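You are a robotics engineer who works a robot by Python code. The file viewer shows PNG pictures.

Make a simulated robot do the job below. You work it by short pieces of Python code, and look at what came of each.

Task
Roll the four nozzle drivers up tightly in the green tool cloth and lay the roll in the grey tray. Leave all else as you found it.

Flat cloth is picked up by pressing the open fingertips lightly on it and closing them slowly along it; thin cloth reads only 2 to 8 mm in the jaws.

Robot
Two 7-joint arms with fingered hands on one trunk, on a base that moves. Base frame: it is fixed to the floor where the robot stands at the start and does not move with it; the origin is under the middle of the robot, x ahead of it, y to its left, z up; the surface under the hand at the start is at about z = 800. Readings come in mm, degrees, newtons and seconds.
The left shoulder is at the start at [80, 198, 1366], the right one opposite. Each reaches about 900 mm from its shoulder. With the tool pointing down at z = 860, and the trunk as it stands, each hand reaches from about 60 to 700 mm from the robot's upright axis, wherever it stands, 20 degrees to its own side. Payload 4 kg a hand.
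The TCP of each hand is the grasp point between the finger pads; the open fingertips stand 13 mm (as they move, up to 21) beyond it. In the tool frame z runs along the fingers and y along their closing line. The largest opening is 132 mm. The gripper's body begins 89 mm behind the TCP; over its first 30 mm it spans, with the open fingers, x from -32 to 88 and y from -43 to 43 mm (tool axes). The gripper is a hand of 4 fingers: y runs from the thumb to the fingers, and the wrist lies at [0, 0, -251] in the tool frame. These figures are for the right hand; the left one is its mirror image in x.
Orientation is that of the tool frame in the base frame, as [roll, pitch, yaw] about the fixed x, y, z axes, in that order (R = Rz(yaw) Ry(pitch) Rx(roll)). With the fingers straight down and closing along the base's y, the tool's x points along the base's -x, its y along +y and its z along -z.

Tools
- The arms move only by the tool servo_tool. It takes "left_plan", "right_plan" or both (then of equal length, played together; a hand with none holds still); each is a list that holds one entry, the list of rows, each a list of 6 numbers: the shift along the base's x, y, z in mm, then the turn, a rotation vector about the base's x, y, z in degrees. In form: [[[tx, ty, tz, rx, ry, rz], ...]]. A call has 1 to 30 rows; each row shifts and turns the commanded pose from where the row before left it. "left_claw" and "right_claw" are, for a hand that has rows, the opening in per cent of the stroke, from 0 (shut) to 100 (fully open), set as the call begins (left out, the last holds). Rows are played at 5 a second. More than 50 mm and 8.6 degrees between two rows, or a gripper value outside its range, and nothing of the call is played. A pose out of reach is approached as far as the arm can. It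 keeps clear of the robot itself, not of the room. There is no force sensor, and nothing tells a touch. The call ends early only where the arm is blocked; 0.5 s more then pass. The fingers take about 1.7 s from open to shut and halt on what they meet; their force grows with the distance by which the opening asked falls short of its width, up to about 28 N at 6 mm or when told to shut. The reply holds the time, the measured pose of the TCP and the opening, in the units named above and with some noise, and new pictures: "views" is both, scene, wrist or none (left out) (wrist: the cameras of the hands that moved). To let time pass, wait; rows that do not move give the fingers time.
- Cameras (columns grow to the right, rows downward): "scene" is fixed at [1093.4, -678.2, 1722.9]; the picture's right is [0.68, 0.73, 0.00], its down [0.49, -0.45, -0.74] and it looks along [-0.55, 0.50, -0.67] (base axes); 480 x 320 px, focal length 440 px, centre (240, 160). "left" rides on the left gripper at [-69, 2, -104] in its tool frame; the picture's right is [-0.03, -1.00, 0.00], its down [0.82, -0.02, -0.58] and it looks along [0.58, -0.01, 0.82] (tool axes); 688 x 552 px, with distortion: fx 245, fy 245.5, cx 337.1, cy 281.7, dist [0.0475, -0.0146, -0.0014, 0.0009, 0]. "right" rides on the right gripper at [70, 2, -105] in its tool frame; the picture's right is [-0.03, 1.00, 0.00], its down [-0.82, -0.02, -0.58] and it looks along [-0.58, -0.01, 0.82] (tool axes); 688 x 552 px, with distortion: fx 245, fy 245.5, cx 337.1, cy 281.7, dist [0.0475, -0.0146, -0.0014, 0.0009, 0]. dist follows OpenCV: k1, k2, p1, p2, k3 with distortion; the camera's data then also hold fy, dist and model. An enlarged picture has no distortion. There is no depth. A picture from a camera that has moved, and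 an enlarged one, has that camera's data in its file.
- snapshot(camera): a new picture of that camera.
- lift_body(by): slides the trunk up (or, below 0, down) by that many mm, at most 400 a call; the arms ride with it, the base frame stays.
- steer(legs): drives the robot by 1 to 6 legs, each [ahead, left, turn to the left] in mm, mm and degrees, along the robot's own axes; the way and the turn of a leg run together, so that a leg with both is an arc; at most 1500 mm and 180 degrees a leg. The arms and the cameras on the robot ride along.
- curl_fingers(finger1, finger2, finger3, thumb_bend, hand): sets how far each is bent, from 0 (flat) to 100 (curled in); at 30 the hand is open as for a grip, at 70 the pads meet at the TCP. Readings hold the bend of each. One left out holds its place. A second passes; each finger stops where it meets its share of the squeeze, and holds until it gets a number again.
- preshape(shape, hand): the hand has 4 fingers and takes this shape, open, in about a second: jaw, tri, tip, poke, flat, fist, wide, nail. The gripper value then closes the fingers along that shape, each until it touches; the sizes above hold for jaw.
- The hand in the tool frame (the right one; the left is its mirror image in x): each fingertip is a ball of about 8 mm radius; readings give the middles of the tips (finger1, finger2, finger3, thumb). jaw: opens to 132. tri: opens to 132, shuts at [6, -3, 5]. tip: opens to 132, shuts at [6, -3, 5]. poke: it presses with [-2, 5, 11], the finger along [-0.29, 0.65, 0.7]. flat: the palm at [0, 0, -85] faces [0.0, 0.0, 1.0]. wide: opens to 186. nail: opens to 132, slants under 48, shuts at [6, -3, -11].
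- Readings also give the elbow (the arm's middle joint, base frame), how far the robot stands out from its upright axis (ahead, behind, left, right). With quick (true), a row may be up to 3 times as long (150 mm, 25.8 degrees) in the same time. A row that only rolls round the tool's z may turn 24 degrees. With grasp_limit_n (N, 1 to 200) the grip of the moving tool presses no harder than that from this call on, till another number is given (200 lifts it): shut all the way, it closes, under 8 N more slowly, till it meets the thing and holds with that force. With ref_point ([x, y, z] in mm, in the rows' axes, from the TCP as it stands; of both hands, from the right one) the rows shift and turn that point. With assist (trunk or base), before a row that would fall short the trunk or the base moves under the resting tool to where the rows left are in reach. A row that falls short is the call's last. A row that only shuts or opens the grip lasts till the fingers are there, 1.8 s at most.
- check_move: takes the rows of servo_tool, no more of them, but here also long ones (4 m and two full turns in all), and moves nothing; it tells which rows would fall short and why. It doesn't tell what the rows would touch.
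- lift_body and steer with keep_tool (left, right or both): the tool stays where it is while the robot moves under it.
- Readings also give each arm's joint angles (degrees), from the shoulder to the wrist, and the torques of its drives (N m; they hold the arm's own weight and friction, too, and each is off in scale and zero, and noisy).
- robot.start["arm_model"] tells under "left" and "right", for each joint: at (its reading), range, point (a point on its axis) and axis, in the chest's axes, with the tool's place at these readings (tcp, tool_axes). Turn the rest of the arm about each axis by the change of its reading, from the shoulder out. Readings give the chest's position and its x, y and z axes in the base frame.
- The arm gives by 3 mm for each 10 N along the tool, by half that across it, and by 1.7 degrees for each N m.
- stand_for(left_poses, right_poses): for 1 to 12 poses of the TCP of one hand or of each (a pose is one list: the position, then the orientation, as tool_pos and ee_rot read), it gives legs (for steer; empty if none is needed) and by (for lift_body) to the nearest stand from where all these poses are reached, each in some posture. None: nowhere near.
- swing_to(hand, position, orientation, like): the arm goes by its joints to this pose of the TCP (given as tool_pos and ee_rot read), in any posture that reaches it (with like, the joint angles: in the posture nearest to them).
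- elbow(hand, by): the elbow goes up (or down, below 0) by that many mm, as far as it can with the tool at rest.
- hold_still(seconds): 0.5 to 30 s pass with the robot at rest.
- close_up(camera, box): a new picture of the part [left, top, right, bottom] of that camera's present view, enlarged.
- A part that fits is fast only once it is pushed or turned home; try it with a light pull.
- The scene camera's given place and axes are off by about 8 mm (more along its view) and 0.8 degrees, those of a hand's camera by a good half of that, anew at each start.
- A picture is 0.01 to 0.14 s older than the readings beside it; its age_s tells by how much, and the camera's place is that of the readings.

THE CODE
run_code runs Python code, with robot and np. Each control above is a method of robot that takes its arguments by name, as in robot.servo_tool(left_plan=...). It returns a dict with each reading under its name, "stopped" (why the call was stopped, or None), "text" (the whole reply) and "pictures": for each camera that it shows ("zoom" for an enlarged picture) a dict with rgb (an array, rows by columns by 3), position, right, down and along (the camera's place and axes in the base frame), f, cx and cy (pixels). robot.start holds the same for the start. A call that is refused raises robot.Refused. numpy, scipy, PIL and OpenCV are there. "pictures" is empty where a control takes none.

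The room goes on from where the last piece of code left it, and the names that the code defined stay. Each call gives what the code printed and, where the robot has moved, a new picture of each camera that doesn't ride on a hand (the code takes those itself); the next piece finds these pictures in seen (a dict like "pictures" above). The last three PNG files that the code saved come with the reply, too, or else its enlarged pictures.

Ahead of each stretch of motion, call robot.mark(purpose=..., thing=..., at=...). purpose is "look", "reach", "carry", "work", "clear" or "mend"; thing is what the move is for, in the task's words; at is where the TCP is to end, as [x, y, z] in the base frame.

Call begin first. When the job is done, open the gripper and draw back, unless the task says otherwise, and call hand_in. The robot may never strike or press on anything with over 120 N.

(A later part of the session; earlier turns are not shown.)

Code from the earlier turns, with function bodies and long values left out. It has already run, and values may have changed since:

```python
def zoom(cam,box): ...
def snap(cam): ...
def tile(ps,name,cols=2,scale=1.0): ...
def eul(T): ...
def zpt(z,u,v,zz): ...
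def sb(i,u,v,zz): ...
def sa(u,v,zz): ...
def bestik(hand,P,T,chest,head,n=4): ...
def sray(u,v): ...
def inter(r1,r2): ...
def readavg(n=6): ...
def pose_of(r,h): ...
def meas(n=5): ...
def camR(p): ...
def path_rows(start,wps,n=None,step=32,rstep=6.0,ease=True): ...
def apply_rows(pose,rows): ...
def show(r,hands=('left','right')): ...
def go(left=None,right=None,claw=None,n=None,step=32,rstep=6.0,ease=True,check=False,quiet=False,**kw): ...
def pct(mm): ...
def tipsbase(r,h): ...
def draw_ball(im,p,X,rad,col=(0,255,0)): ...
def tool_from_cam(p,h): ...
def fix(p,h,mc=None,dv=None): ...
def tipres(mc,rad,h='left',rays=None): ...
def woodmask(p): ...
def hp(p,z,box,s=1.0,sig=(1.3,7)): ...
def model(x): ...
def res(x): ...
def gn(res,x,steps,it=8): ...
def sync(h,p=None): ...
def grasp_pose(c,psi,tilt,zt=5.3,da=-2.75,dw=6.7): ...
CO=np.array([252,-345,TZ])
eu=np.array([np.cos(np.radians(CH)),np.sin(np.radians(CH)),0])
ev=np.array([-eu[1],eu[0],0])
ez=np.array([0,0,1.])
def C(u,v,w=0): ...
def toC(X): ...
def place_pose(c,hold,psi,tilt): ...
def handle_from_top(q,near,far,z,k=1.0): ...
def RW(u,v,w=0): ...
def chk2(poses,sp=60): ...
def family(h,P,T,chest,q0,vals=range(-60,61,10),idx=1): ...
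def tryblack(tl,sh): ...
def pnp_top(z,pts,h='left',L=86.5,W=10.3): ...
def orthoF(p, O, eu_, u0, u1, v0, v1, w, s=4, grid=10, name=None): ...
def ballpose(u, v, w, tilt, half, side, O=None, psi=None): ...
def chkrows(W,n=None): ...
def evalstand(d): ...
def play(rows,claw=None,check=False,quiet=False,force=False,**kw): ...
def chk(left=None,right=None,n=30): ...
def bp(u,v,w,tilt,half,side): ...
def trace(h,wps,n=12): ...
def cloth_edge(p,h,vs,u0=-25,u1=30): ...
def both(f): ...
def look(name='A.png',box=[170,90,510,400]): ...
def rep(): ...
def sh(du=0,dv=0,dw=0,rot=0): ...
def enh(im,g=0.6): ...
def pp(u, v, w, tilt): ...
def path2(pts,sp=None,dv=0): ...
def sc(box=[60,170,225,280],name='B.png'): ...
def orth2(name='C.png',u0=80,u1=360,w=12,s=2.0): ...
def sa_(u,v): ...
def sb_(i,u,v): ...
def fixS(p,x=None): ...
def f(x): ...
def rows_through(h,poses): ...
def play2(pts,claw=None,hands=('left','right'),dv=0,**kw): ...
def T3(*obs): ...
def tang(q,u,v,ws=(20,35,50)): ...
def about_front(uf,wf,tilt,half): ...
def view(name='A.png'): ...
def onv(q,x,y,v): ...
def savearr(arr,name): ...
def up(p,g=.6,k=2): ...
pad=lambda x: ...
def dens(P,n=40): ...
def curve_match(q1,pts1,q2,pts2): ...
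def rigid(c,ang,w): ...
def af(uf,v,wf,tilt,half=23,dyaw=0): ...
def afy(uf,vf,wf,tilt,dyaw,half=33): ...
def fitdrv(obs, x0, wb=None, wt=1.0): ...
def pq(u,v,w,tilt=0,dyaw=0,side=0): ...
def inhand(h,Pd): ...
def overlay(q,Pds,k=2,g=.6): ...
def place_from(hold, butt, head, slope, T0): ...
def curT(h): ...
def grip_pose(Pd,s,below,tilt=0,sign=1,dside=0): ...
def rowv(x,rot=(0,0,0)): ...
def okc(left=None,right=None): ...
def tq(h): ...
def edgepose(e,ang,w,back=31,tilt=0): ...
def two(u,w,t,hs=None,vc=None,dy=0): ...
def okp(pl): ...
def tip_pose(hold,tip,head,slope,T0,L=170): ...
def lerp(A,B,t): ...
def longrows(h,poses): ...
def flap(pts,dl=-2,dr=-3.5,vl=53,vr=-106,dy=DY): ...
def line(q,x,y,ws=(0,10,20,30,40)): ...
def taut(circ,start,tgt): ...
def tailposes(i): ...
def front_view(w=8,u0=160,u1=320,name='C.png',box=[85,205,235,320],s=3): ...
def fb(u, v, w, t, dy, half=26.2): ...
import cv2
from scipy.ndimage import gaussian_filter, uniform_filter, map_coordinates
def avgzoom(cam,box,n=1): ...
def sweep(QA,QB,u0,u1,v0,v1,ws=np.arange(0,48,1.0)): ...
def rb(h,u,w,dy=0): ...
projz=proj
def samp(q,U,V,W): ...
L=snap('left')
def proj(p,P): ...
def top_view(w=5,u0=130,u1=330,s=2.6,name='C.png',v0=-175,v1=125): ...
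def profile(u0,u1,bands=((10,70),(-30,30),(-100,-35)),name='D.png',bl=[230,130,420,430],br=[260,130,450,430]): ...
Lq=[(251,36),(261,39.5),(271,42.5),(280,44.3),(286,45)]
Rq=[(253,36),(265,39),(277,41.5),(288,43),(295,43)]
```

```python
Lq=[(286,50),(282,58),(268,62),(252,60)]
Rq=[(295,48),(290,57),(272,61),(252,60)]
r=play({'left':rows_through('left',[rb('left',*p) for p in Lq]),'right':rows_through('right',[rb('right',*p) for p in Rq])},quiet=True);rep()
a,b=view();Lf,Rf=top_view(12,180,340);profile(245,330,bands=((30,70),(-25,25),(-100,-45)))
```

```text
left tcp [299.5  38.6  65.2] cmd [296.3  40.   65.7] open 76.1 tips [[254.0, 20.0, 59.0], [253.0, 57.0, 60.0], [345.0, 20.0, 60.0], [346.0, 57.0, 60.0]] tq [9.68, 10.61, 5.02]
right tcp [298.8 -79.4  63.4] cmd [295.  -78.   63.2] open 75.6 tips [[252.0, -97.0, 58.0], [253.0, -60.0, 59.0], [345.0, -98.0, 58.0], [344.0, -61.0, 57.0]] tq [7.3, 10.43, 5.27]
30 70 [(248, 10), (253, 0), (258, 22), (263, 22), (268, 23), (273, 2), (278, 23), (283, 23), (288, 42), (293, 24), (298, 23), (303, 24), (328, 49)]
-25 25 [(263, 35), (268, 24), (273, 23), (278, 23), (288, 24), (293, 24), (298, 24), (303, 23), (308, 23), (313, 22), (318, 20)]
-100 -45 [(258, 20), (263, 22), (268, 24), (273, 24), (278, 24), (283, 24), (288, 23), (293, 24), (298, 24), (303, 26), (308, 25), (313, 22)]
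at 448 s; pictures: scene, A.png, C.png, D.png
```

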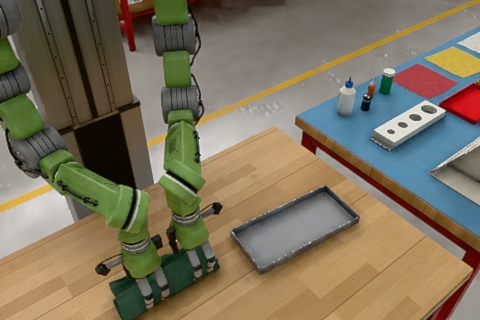

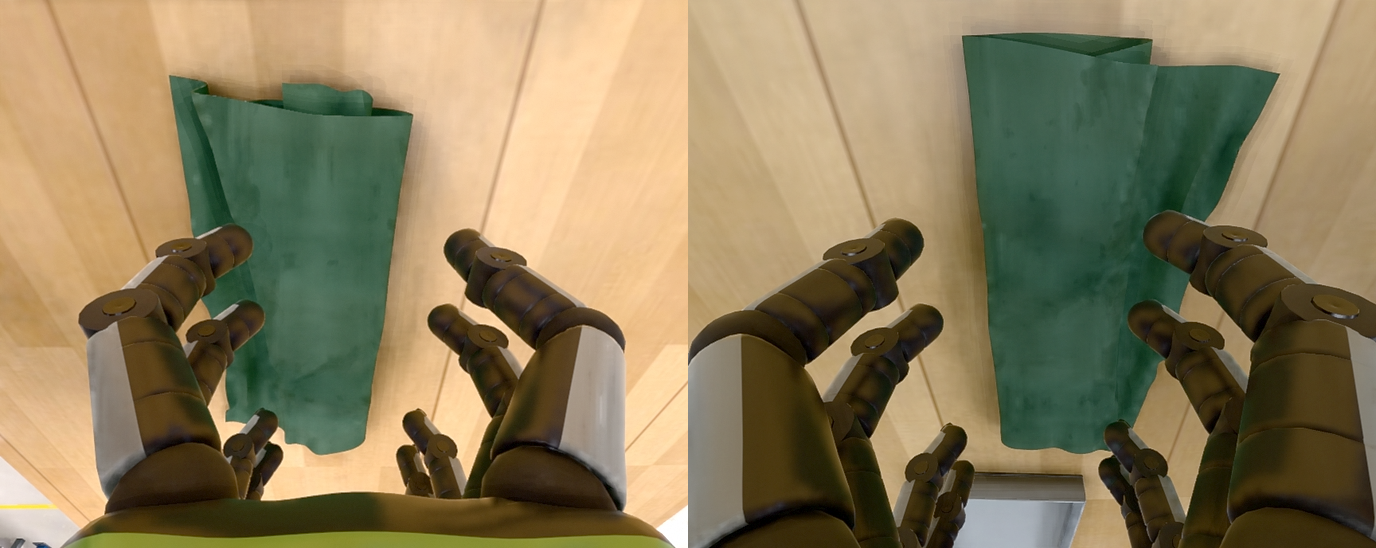

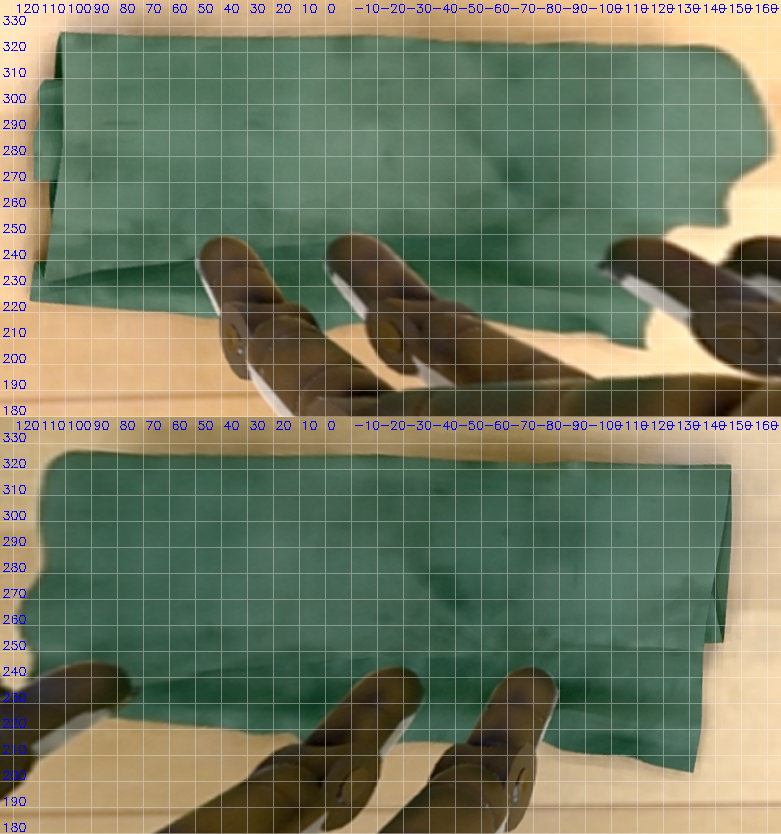

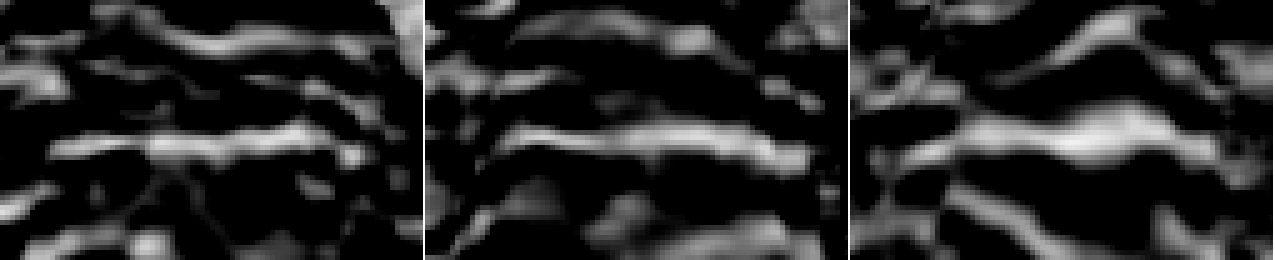

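```python
robot.mark(purpose='mend',thing='green tool cloth: draw out the free end to reopen the slack roll',at=[float(x) for x in pq(186,-90,7)[0]])
HF=23.5
def rball(h,u,w,t,v=None,dy=0):
    v=(42 if h=='left' else -90) if v is None else v
    du=-1.5 if h=='left' else -3
    return pq(u+du+HF*np.cos(np.radians(t)),v,w-HF*np.sin(np.radians(t)),t,dy)
Lq=[(250,58,-6),(238,52,-13),(228,42,-20),(224,29,-27),(224,16,-32),(224,7.5,-32)]
Rq=[(248,57,-6),(234,51,-13),(222,41,-20),(217,28,-27),(217,15,-32),(217,6.5,-32)]
Ld=[(214,7.5,-32),(202,7.5,-31),(191,7.5,-27),(182,7.5,-21),(175,7.3,-14),(171,7,-7),(170,7,0)]
Rd=[(u-7,w-0.7,t) for u,w,t in Ld]
rw={'left':rows_through('left',[rball('left',*p) for p in Lq+Ld]),'right':rows_through('right',[rball('right',*p) for p in Rq+Rd])}
print(robot.check_move(**{h+'_plan':[[[float(v) for v in r] for r in rs]] for h,rs in rw.items()})['text'][:200])
r=play({h:rs[:6] for h,rs in rw.items()},claw={'left':pct(31),'right':pct(31)},quiet=True);rep();a,b=view()
```

```text
every row is in reach
left fingertips at the last pose, as now bent (base frame): [[406.0, -300.0, 807.0], [402.0, -336.0, 807.0], [493.0, -346.0, 807.0], [497.0, -310.0, 807.0]]
right fingertips at t
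left tcp [240.1  42.6  24.9] cmd [239.7  42.   24.4] open 29.8 tips [[224.0, 25.0, 9.0], [223.0, 61.0, 9.0], [262.0, 24.0, 32.0], [262.0, 61.0, 33.0]] tq [1.69, 7.08, 5.77]
right tcp [234.9 -90.8  24.7] cmd [231.2 -90.   23.4] open 30.5 tips [[218.0, -109.0, 8.0], [218.0, -73.0, 8.0], [258.0, -109.0, 33.0], [256.0, -73.0, 33.0]] tq [-2.6, 5.2, 5.09]
at 450 s; pictures: scene, A.png
```

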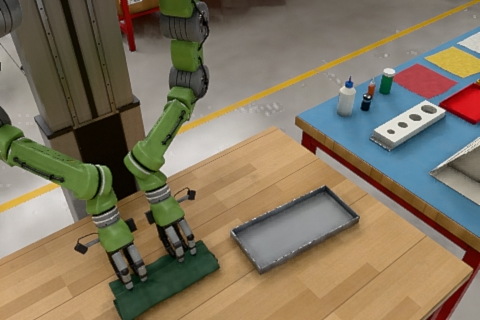

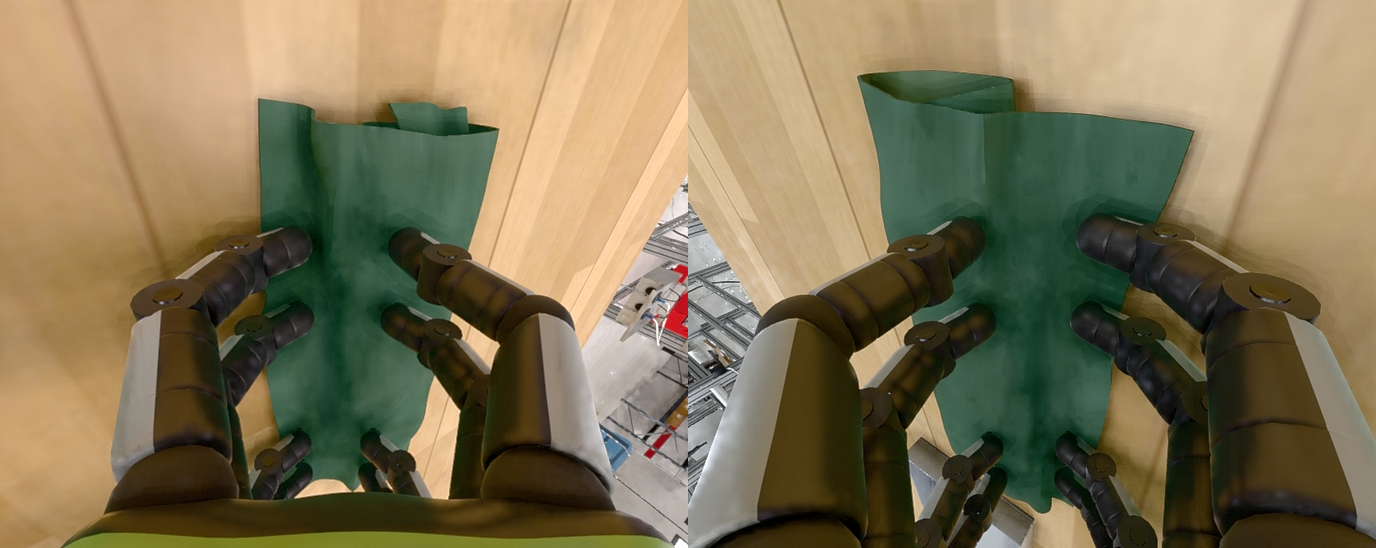

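```python
r=play({h:rs[6:10] for h,rs in rw.items()},quiet=True);rep();a,b=view();z=sc([95,215,235,320]);Lf,Rf,S=front_view(10,160,330,s=2.4)
```

```text
left tcp [201.9  41.7  21.4] cmd [200.6  42.   20.8] open 30.5 tips [[182.0, 24.0, 8.0], [183.0, 59.0, 9.0], [226.0, 23.0, 26.0], [226.0, 59.0, 26.0]] tq [1.35, 5.9, 3.93]
right tcp [195.9 -90.6  22.6] cmd [192.1 -90.   20.1] open 31.0 tips [[176.0, -109.0, 9.0], [176.0, -73.0, 10.0], [220.0, -109.0, 26.0], [219.0, -73.0, 26.0]] tq [-1.56, 5.77, 5.25]
at 451 s; pictures: scene, A.png, B.png, C.png
```

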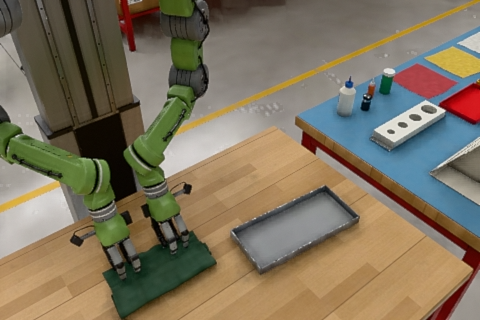

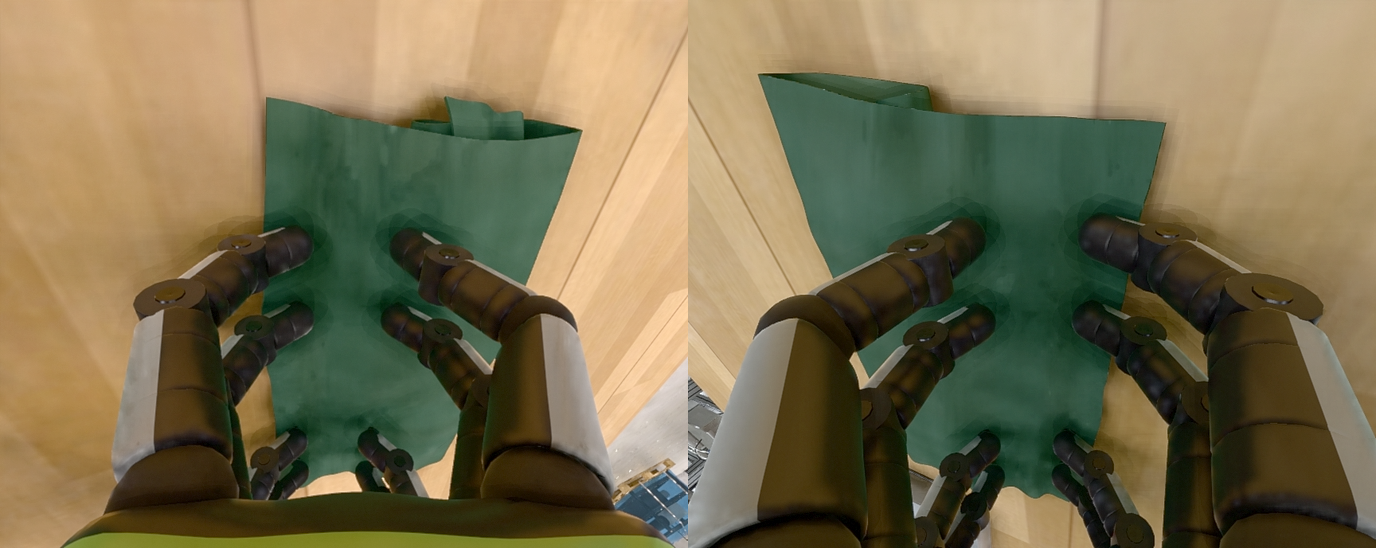

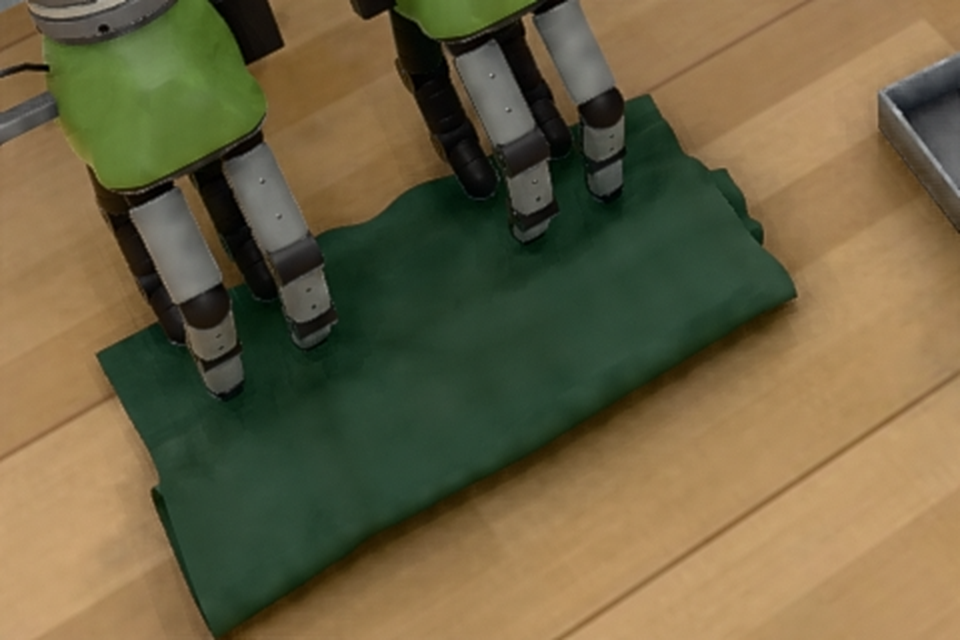

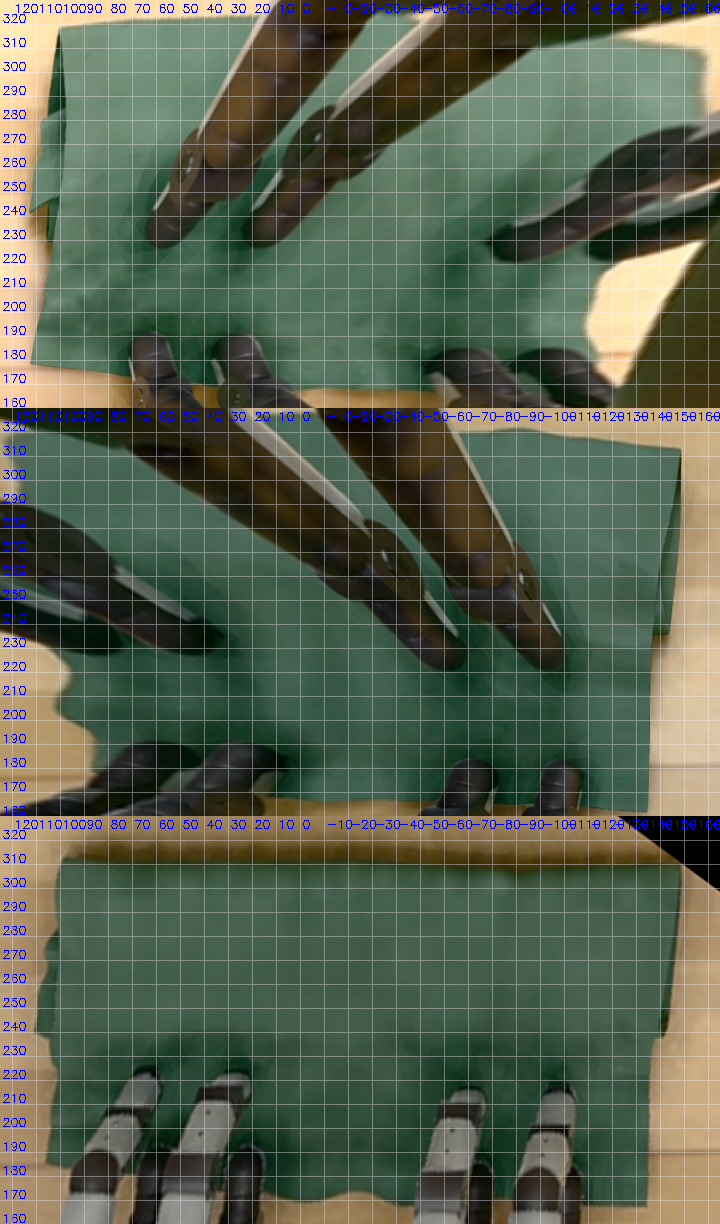

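```python
Ld=[(177.5,7.3,-14),(175,7,-7),(174,7,0)];Rd=[(171,6.6,-14),(168.5,6.3,-7),(168,6.3,0)]
r=play({'left':rows_through('left',[rball('left',*p) for p in Ld]),'right':rows_through('right',[rball('right',*p) for p in Rd])},quiet=True);rep()
rows=[sh(5),sh(4),sh(3),sh(1),sh(0),sh(0)]
r=play({'left':rows,'right':rows},claw={'left':0,'right':0},quiet=True,grasp_limit_n=14);rep();a,b=view()
```

```text
left tcp [196.5  42.1  16. ] cmd [196.   42.   12.2] open 25.5 tips [[181.0, 24.0, 14.0], [180.0, 59.0, 14.0], [209.0, 24.0, 15.0], [211.0, 60.0, 14.0]] tq [3.14, 5.68, 3.0]
right tcp [191.3 -90.4  15.5] cmd [188.5 -90.   11.5] open 30.7 tips [[168.0, -108.0, 10.0], [168.0, -73.0, 11.0], [214.0, -108.0, 11.0], [214.0, -73.0, 11.0]] tq [0.59, 6.09, 4.28]
left tcp [210.8  41.9  14.4] cmd [209.   42.   12.2] open 5.3 tips [[203.0, 24.0, 11.0], [202.0, 60.0, 11.0], [211.0, 24.0, 13.0], [218.0, 59.0, 10.0]] tq [4.34, 6.55, 3.84]
right tcp [204.8 -89.3  15.7] cmd [201.5 -90.   11.5] open 0.0 tips [[194.0, -108.0, 10.0], [198.0, -71.0, 9.0], [210.0, -107.0, 9.0], [214.0, -71.0, 9.0]] tq [-0.03, 5.12, 3.34]
at 456 s; pictures: scene, A.png
```

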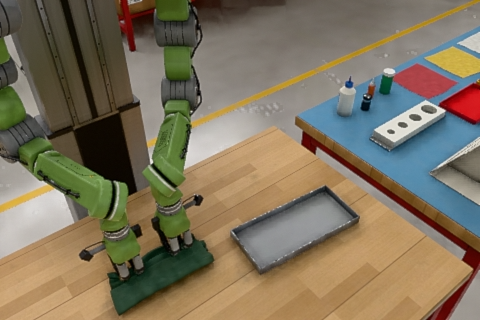

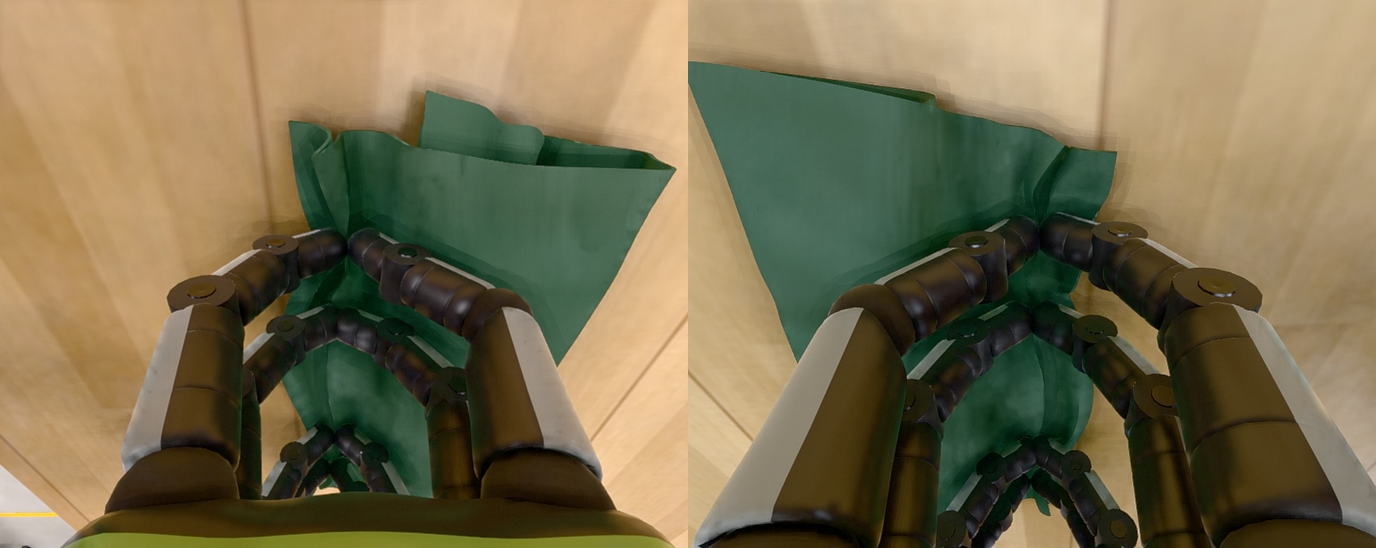

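```python
a=zoom('left',[285,140,395,330]);b=zoom('right',[285,140,395,330]);tile([enh(a['rgb'],.55),enh(b['rgb'],.55)],'A.png');z=sc([100,230,220,310])
```

```text
at 456 s; pictures: A.png, B.png
```

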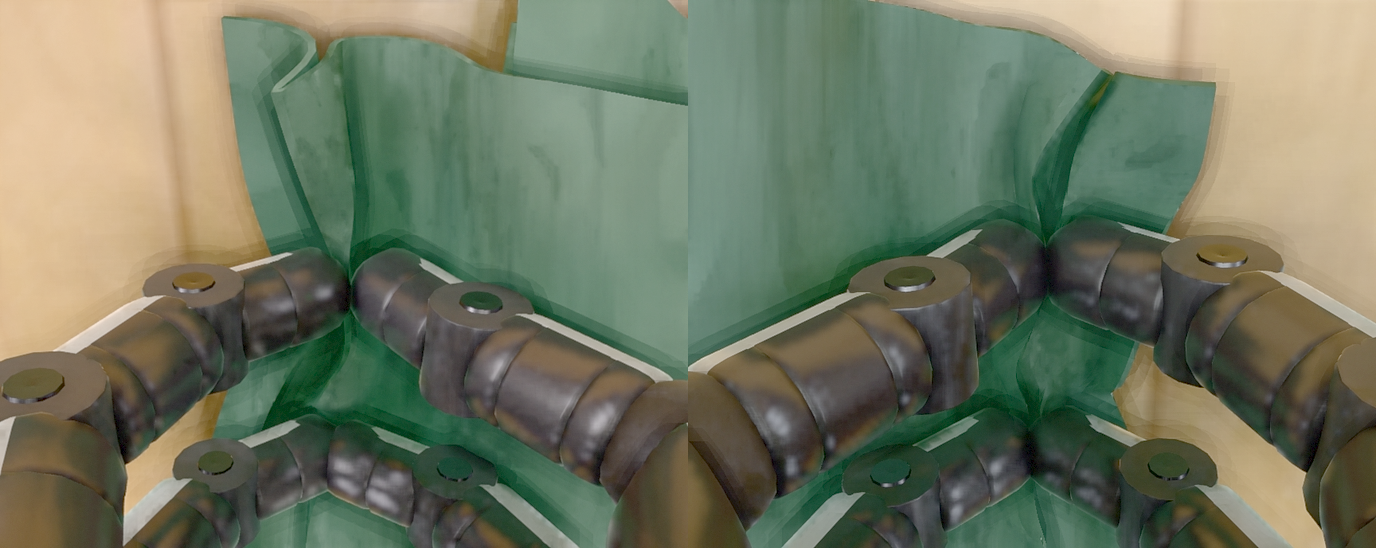

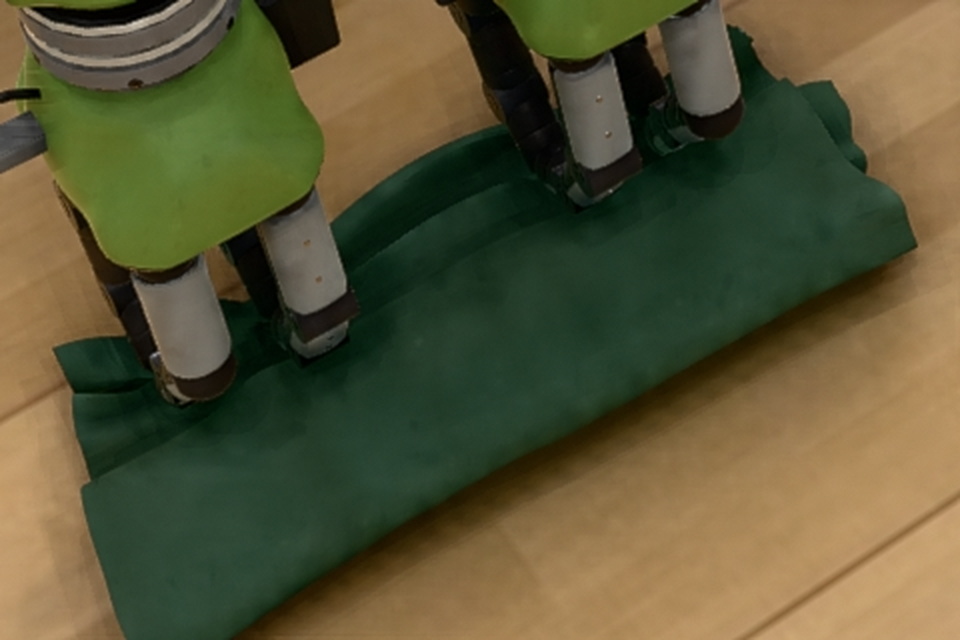

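```python
rows=[sh(0,0,5),sh(0,0,8),sh(0,0,8)]
r=play({'left':rows,'right':rows},quiet=True);rep();a,b=view();z=sc([100,225,220,305])
```

```text
left tcp [212.1  42.7  32.8] cmd [209.   42.   33.2] open 4.7 tips [[205.0, 25.0, 30.0], [204.0, 60.0, 29.0], [213.0, 25.0, 32.0], [219.0, 60.0, 28.0]] tq [5.22, 9.22, 5.81]
right tcp [206.  -90.5  32.9] cmd [201.5 -90.   32.5] open 0.0 tips [[197.0, -108.0, 27.0], [203.0, -73.0, 28.0], [210.0, -107.0, 28.0], [211.0, -72.0, 29.0]] tq [2.53, 8.28, 5.19]
at 459 s; pictures: scene, A.png, B.png
```

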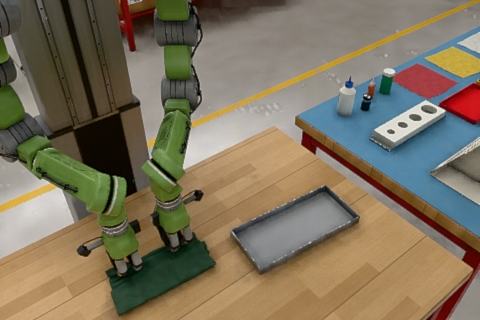

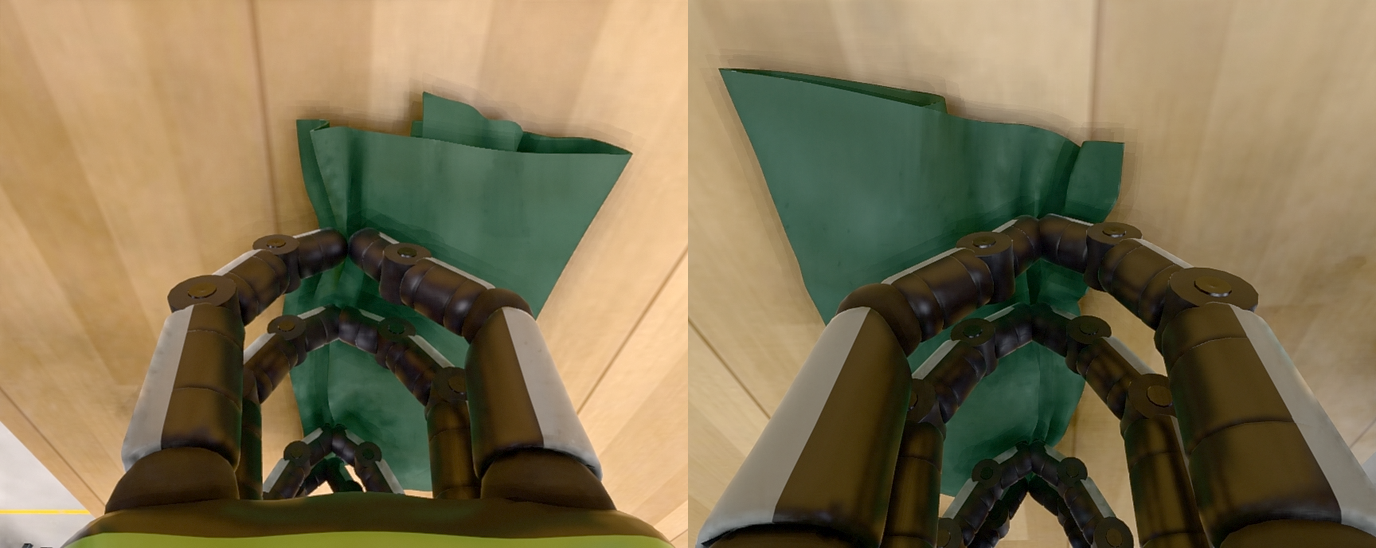

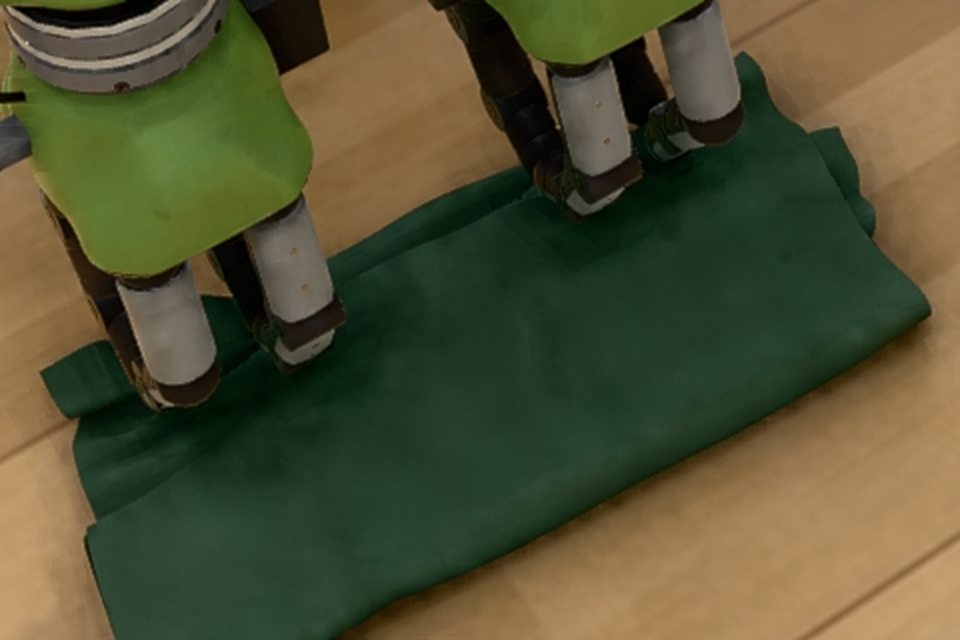

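```python
rows=[sh(4,0,12),sh(6,0,12)]
r=play({'left':rows,'right':rows},quiet=True);rep();a,b=view();z=sc([100,220,220,300])
```

```text
left tcp [221.8  43.2  57.1] cmd [219.   42.   57.2] open 4.7 tips [[214.0, 25.0, 54.0], [213.0, 61.0, 54.0], [222.0, 25.0, 56.0], [229.0, 61.0, 53.0]] tq [6.38, 9.7, 5.67]
right tcp [215.5 -91.5  57.7] cmd [211.5 -90.   56.5] open 0.0 tips [[208.0, -109.0, 53.0], [213.0, -74.0, 53.0], [217.0, -108.0, 53.0], [221.0, -73.0, 54.0]] tq [2.65, 8.31, 5.27]
at 465 s; pictures: scene, A.png, B.png
```

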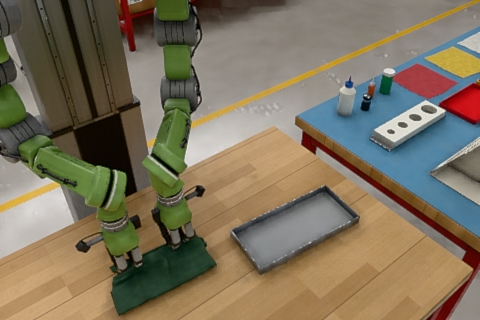

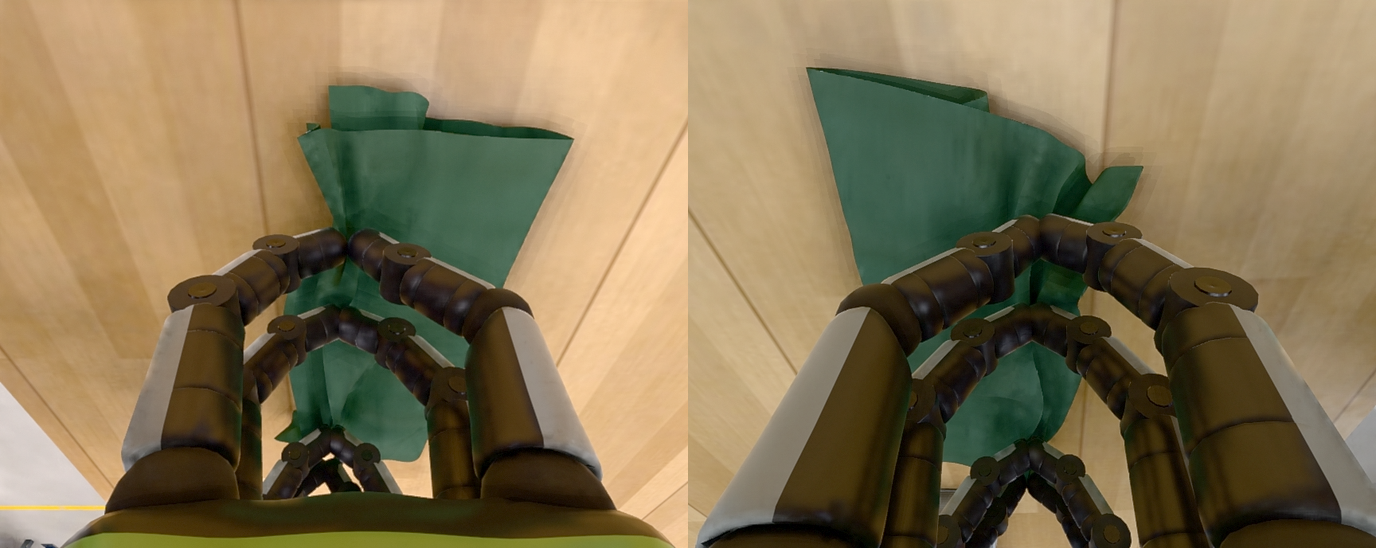

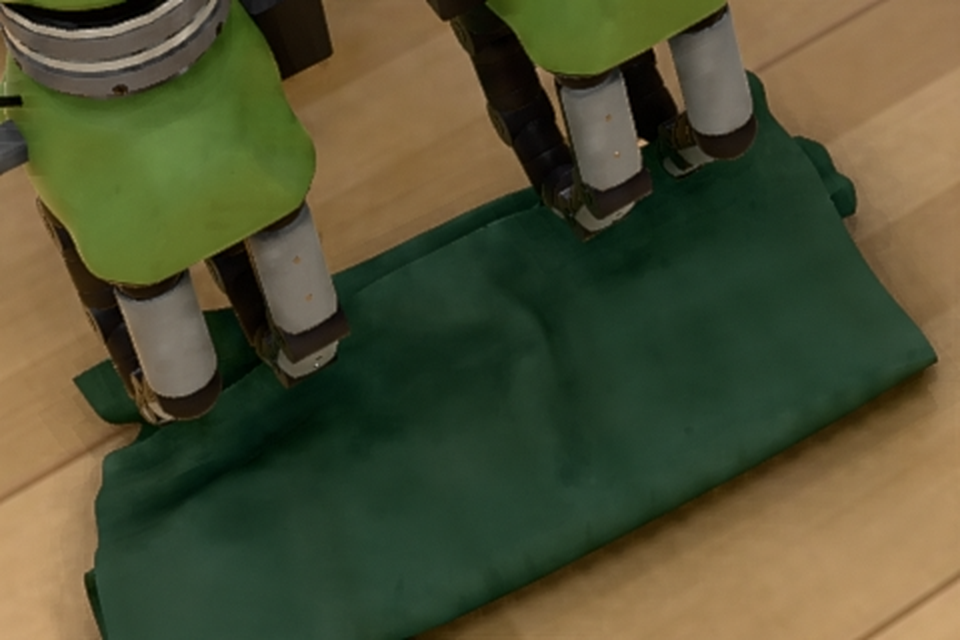

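```python
robot.mark(purpose='mend',thing='green tool cloth: open the slack roll',at=[float(x) for x in pq(412,-90,20)[0]])
P_=[(230,68),(248,86),(272,100),(300,107),(330,105),(358,94),(382,76),(399,54),(408,36)]
Lp=[pq(u-2,42,w,0,0) for u,w in P_];Rp=[pq(u-4-6*(1-i/8)+6*i/8,-90,w,0,0) for i,(u,w) in enumerate(P_)]
r=play({'left':rows_through('left',Lp),'right':rows_through('right',Rp)},quiet=True);rep();a,b=view();z=sc([110,215,260,320]);Lf,Rf,S=front_view(10,200,440,s=2,box=[110,215,260,320])
```

```text
left tcp [408.6  46.5  42.4] cmd [406.   42.   41.2] open 4.7 tips [[401.0, 29.0, 39.0], [400.0, 64.0, 39.0], [409.0, 28.0, 41.0], [415.0, 64.0, 38.0]] tq [13.63, 11.61, 5.98]
right tcp [413.  -90.7  43.1] cmd [410.  -90.   41.2] open 0.0 tips [[406.0, -109.0, 38.0], [415.0, -108.0, 38.0], [410.0, -73.0, 38.0], [418.0, -72.0, 39.0]] tq [11.9, 11.81, 5.32]
at 468 s; pictures: scene, A.png, B.png, C.png
```

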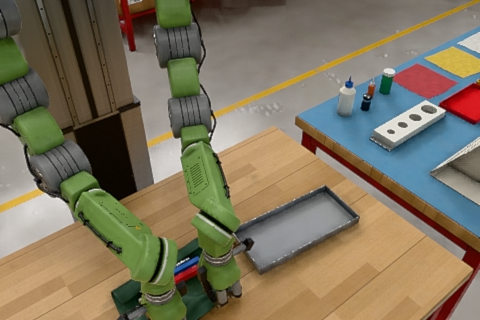

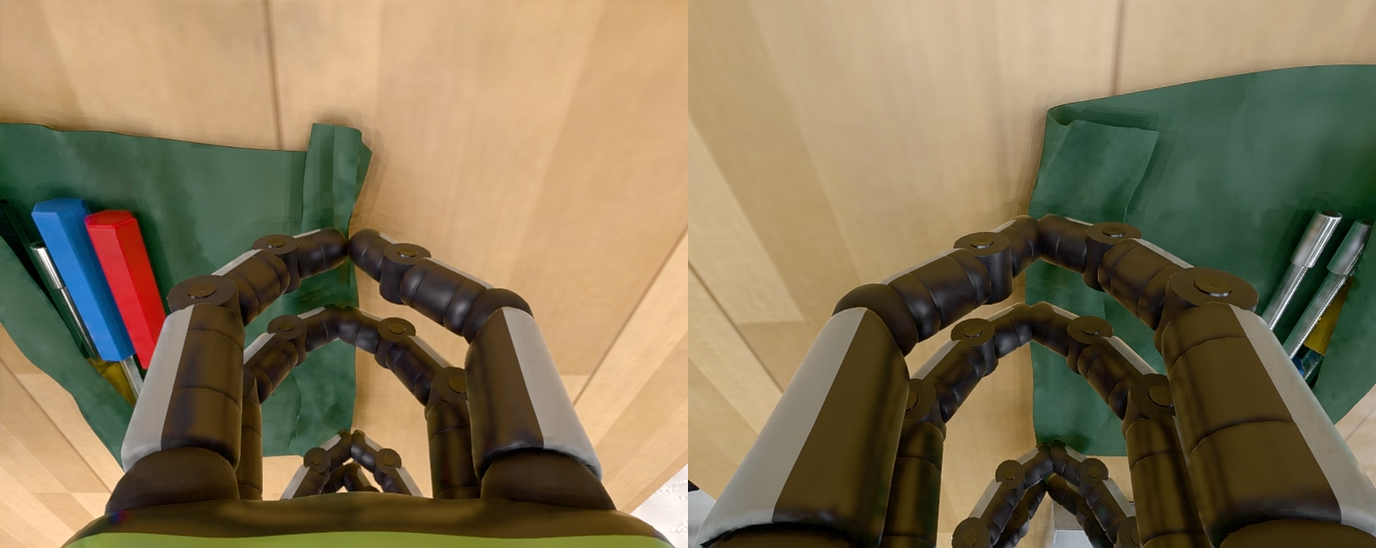

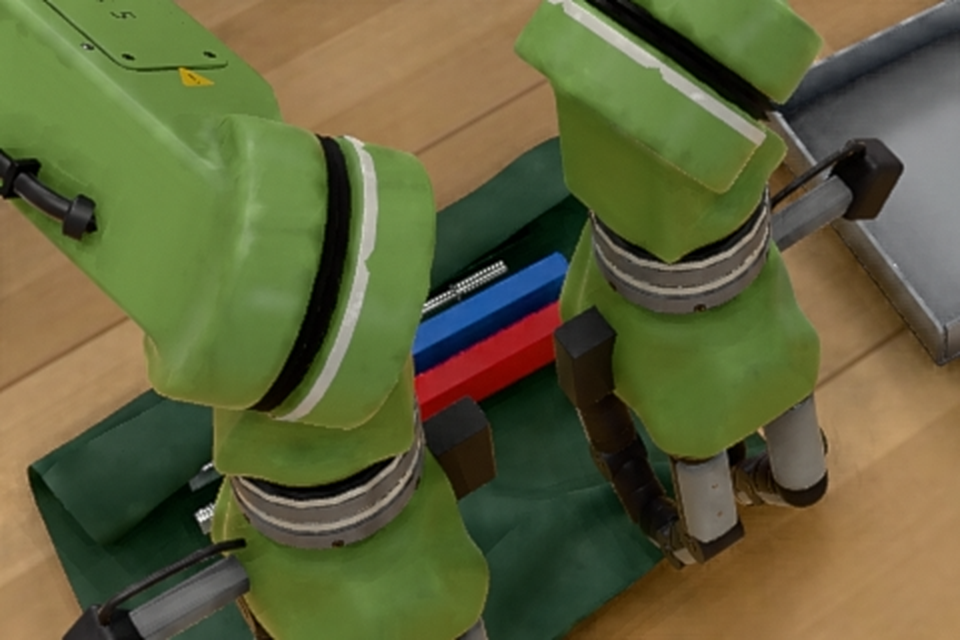

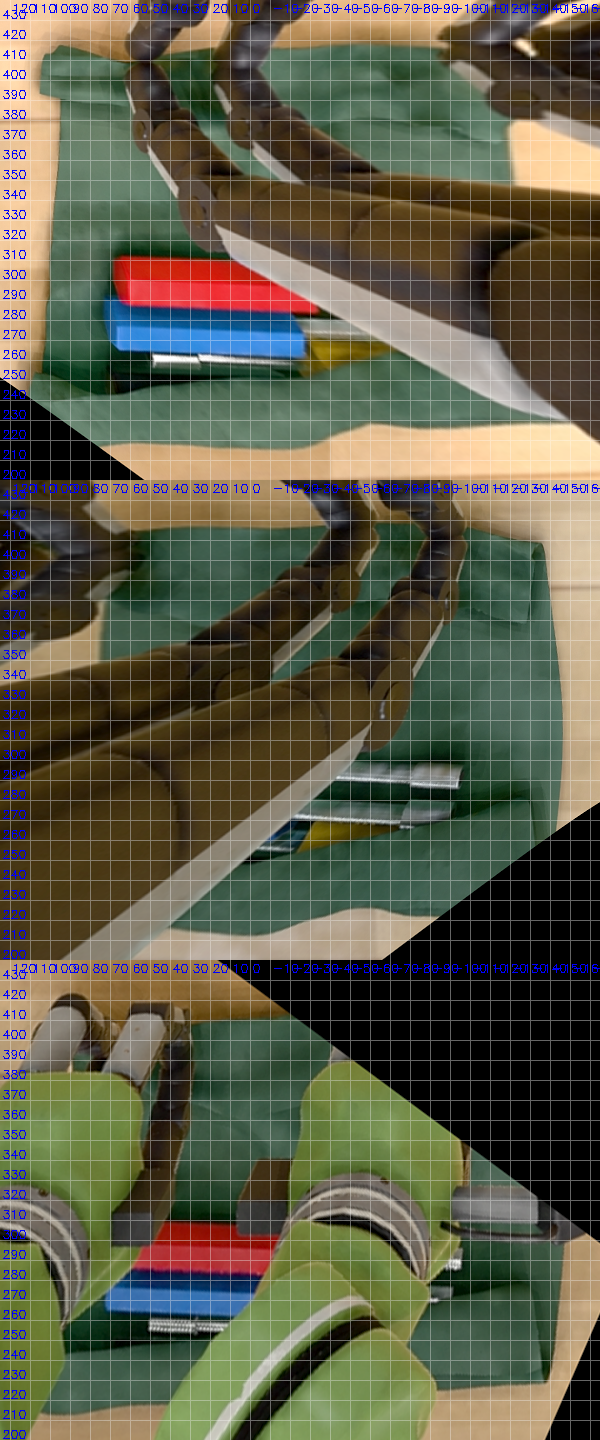

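```python
Lp=[pq(411,42,26,0,0),pq(415,42,16,0,0)];Rp=[pq(416,-90,25,0,0),pq(420,-90,15,0,0)]
r=play({'left':rows_through('left',Lp),'right':rows_through('right',Rp)},quiet=True)
Lp=[pq(415,42,17,0,0),pq(413,42,22,0,0),pq(409,42,30,0,0),pq(404,42,34,0,0)];Rp=[pq(420,-90,16,0,0),pq(417,-90,21,0,0),pq(410,-90,29,0,0),pq(402,-90,33,0,0)]
r=play({'left':rows_through('left',Lp),'right':rows_through('right',Rp)},claw={'left':pct(40),'right':pct(44)},quiet=True);rep();a,b=view();Lf,Rf=top_view(4,340,470,s=3.2)
```

```text
left tcp [406.4  43.8  36.9] cmd [404.   42.   39.2] open 39.6 tips [[379.0, 26.0, 31.0], [379.0, 61.0, 32.0], [434.0, 25.0, 32.0], [434.0, 62.0, 32.0]] tq [14.33, 11.24, 5.17]
right tcp [404.7 -92.   37.8] cmd [402.  -90.   38.2] open 42.8 tips [[374.0, -110.0, 31.0], [375.0, -73.0, 32.0], [434.0, -110.0, 33.0], [435.0, -74.0, 33.0]] tq [11.67, 11.79, 5.88]
at 471 s; pictures: scene, A.png, C.png
```

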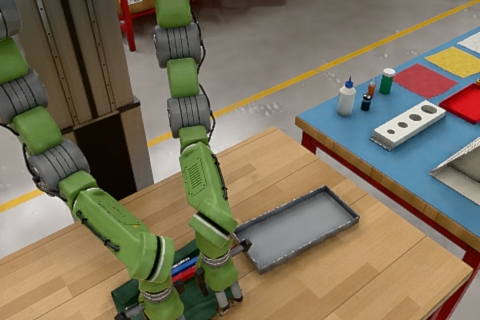

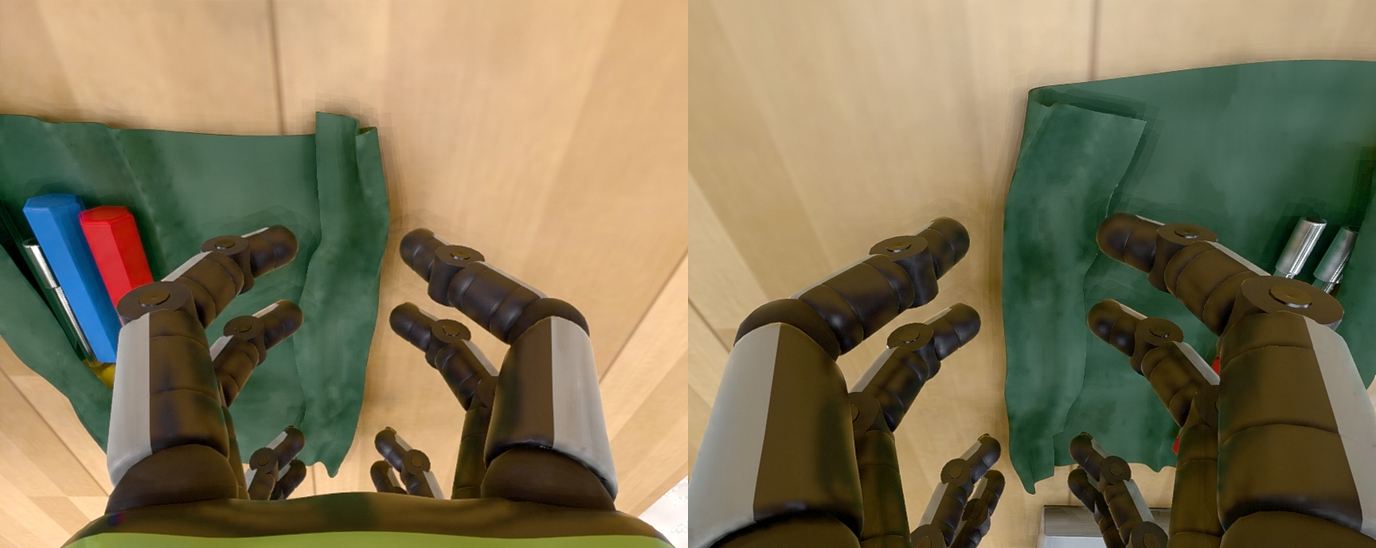

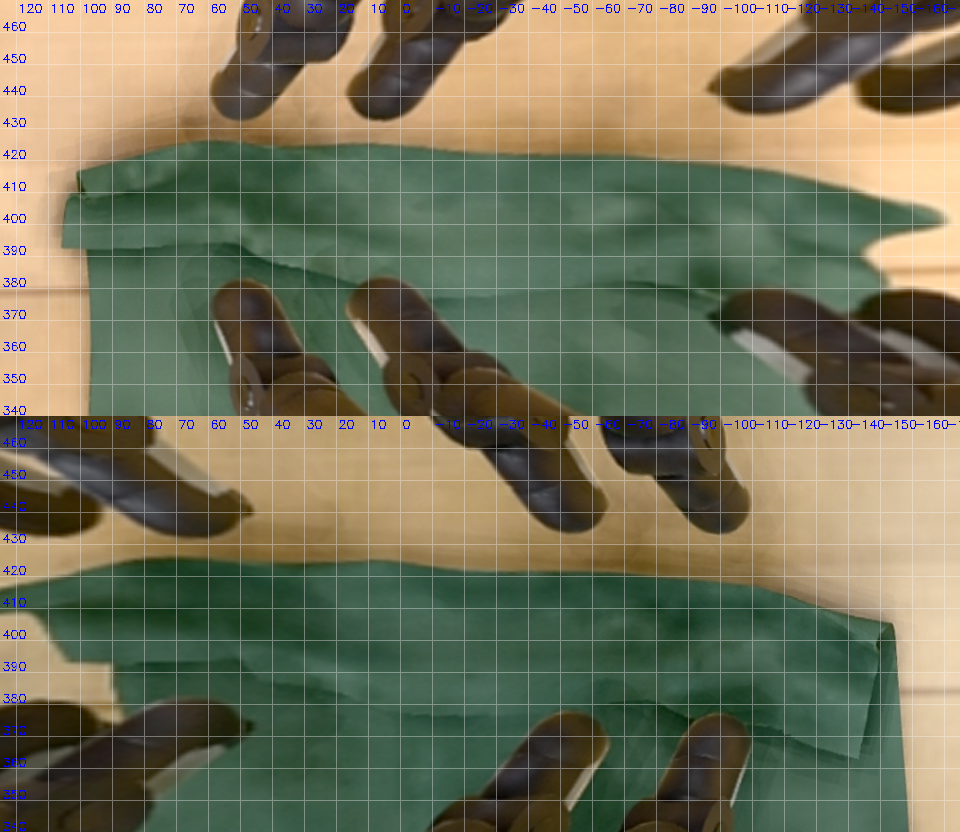

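```python
robot.mark(purpose='mend',thing='green tool cloth: turn the doubled far hem flat',at=[float(x) for x in pq(462,-90,12)[0]])
Lp=[pq(404,42,20,0,-3),pq(404,42,10,0,-5),pq(404,42,8,0,-5)];Rp=[pq(397.5,-90,19,0,-5),pq(395,-90,9,0,-8),pq(395,-90,7,0,-8)]
r=play({'left':rows_through('left',Lp),'right':rows_through('right',Rp)},claw={'left':pct(40),'right':pct(44)},quiet=True);rep()
r=play({'left':[sh(-6),sh(-5),sh(-3)],'right':[sh(-7),sh(-5),sh(-4)]},claw={'left':pct(12),'right':pct(12)},quiet=True);rep()
a=zoom('left',[220,130,460,400]);b=zoom('right',[220,130,460,400]);tile([enh(a['rgb'],.6),enh(b['rgb'],.6)],'A.png')
```

```text
left tcp [406.8  43.3  14.4] cmd [404.   42.   13.2] open 40.5 tips [[377.0, 28.0, 9.0], [381.0, 63.0, 10.0], [433.0, 22.0, 9.0], [436.0, 59.0, 9.0]] tq [11.7, 9.01, 3.91]
right tcp [397.7 -93.2  14.2] cmd [395.  -90.   12.2] open 42.9 tips [[367.0, -107.0, 9.0], [370.0, -71.0, 10.0], [425.0, -115.0, 9.0], [430.0, -80.0, 9.0]] tq [10.65, 9.29, 4.1]
left tcp [392.9  41.4  11.8] cmd [390.   42.   13.2] open 12.5 tips [[382.0, 24.0, 9.0], [386.0, 60.0, 9.0], [401.0, 23.0, 9.0], [403.0, 58.0, 9.0]] tq [13.41, 10.85, 5.24]
right tcp [381.6 -93.   13.2] cmd [379.  -90.   12.2] open 13.4 tips [[371.0, -110.0, 11.0], [376.0, -74.0, 11.0], [388.0, -112.0, 10.0], [393.0, -76.0, 12.0]] tq [10.41, 10.41, 5.22]
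at 474 s; pictures: scene, A.png
```

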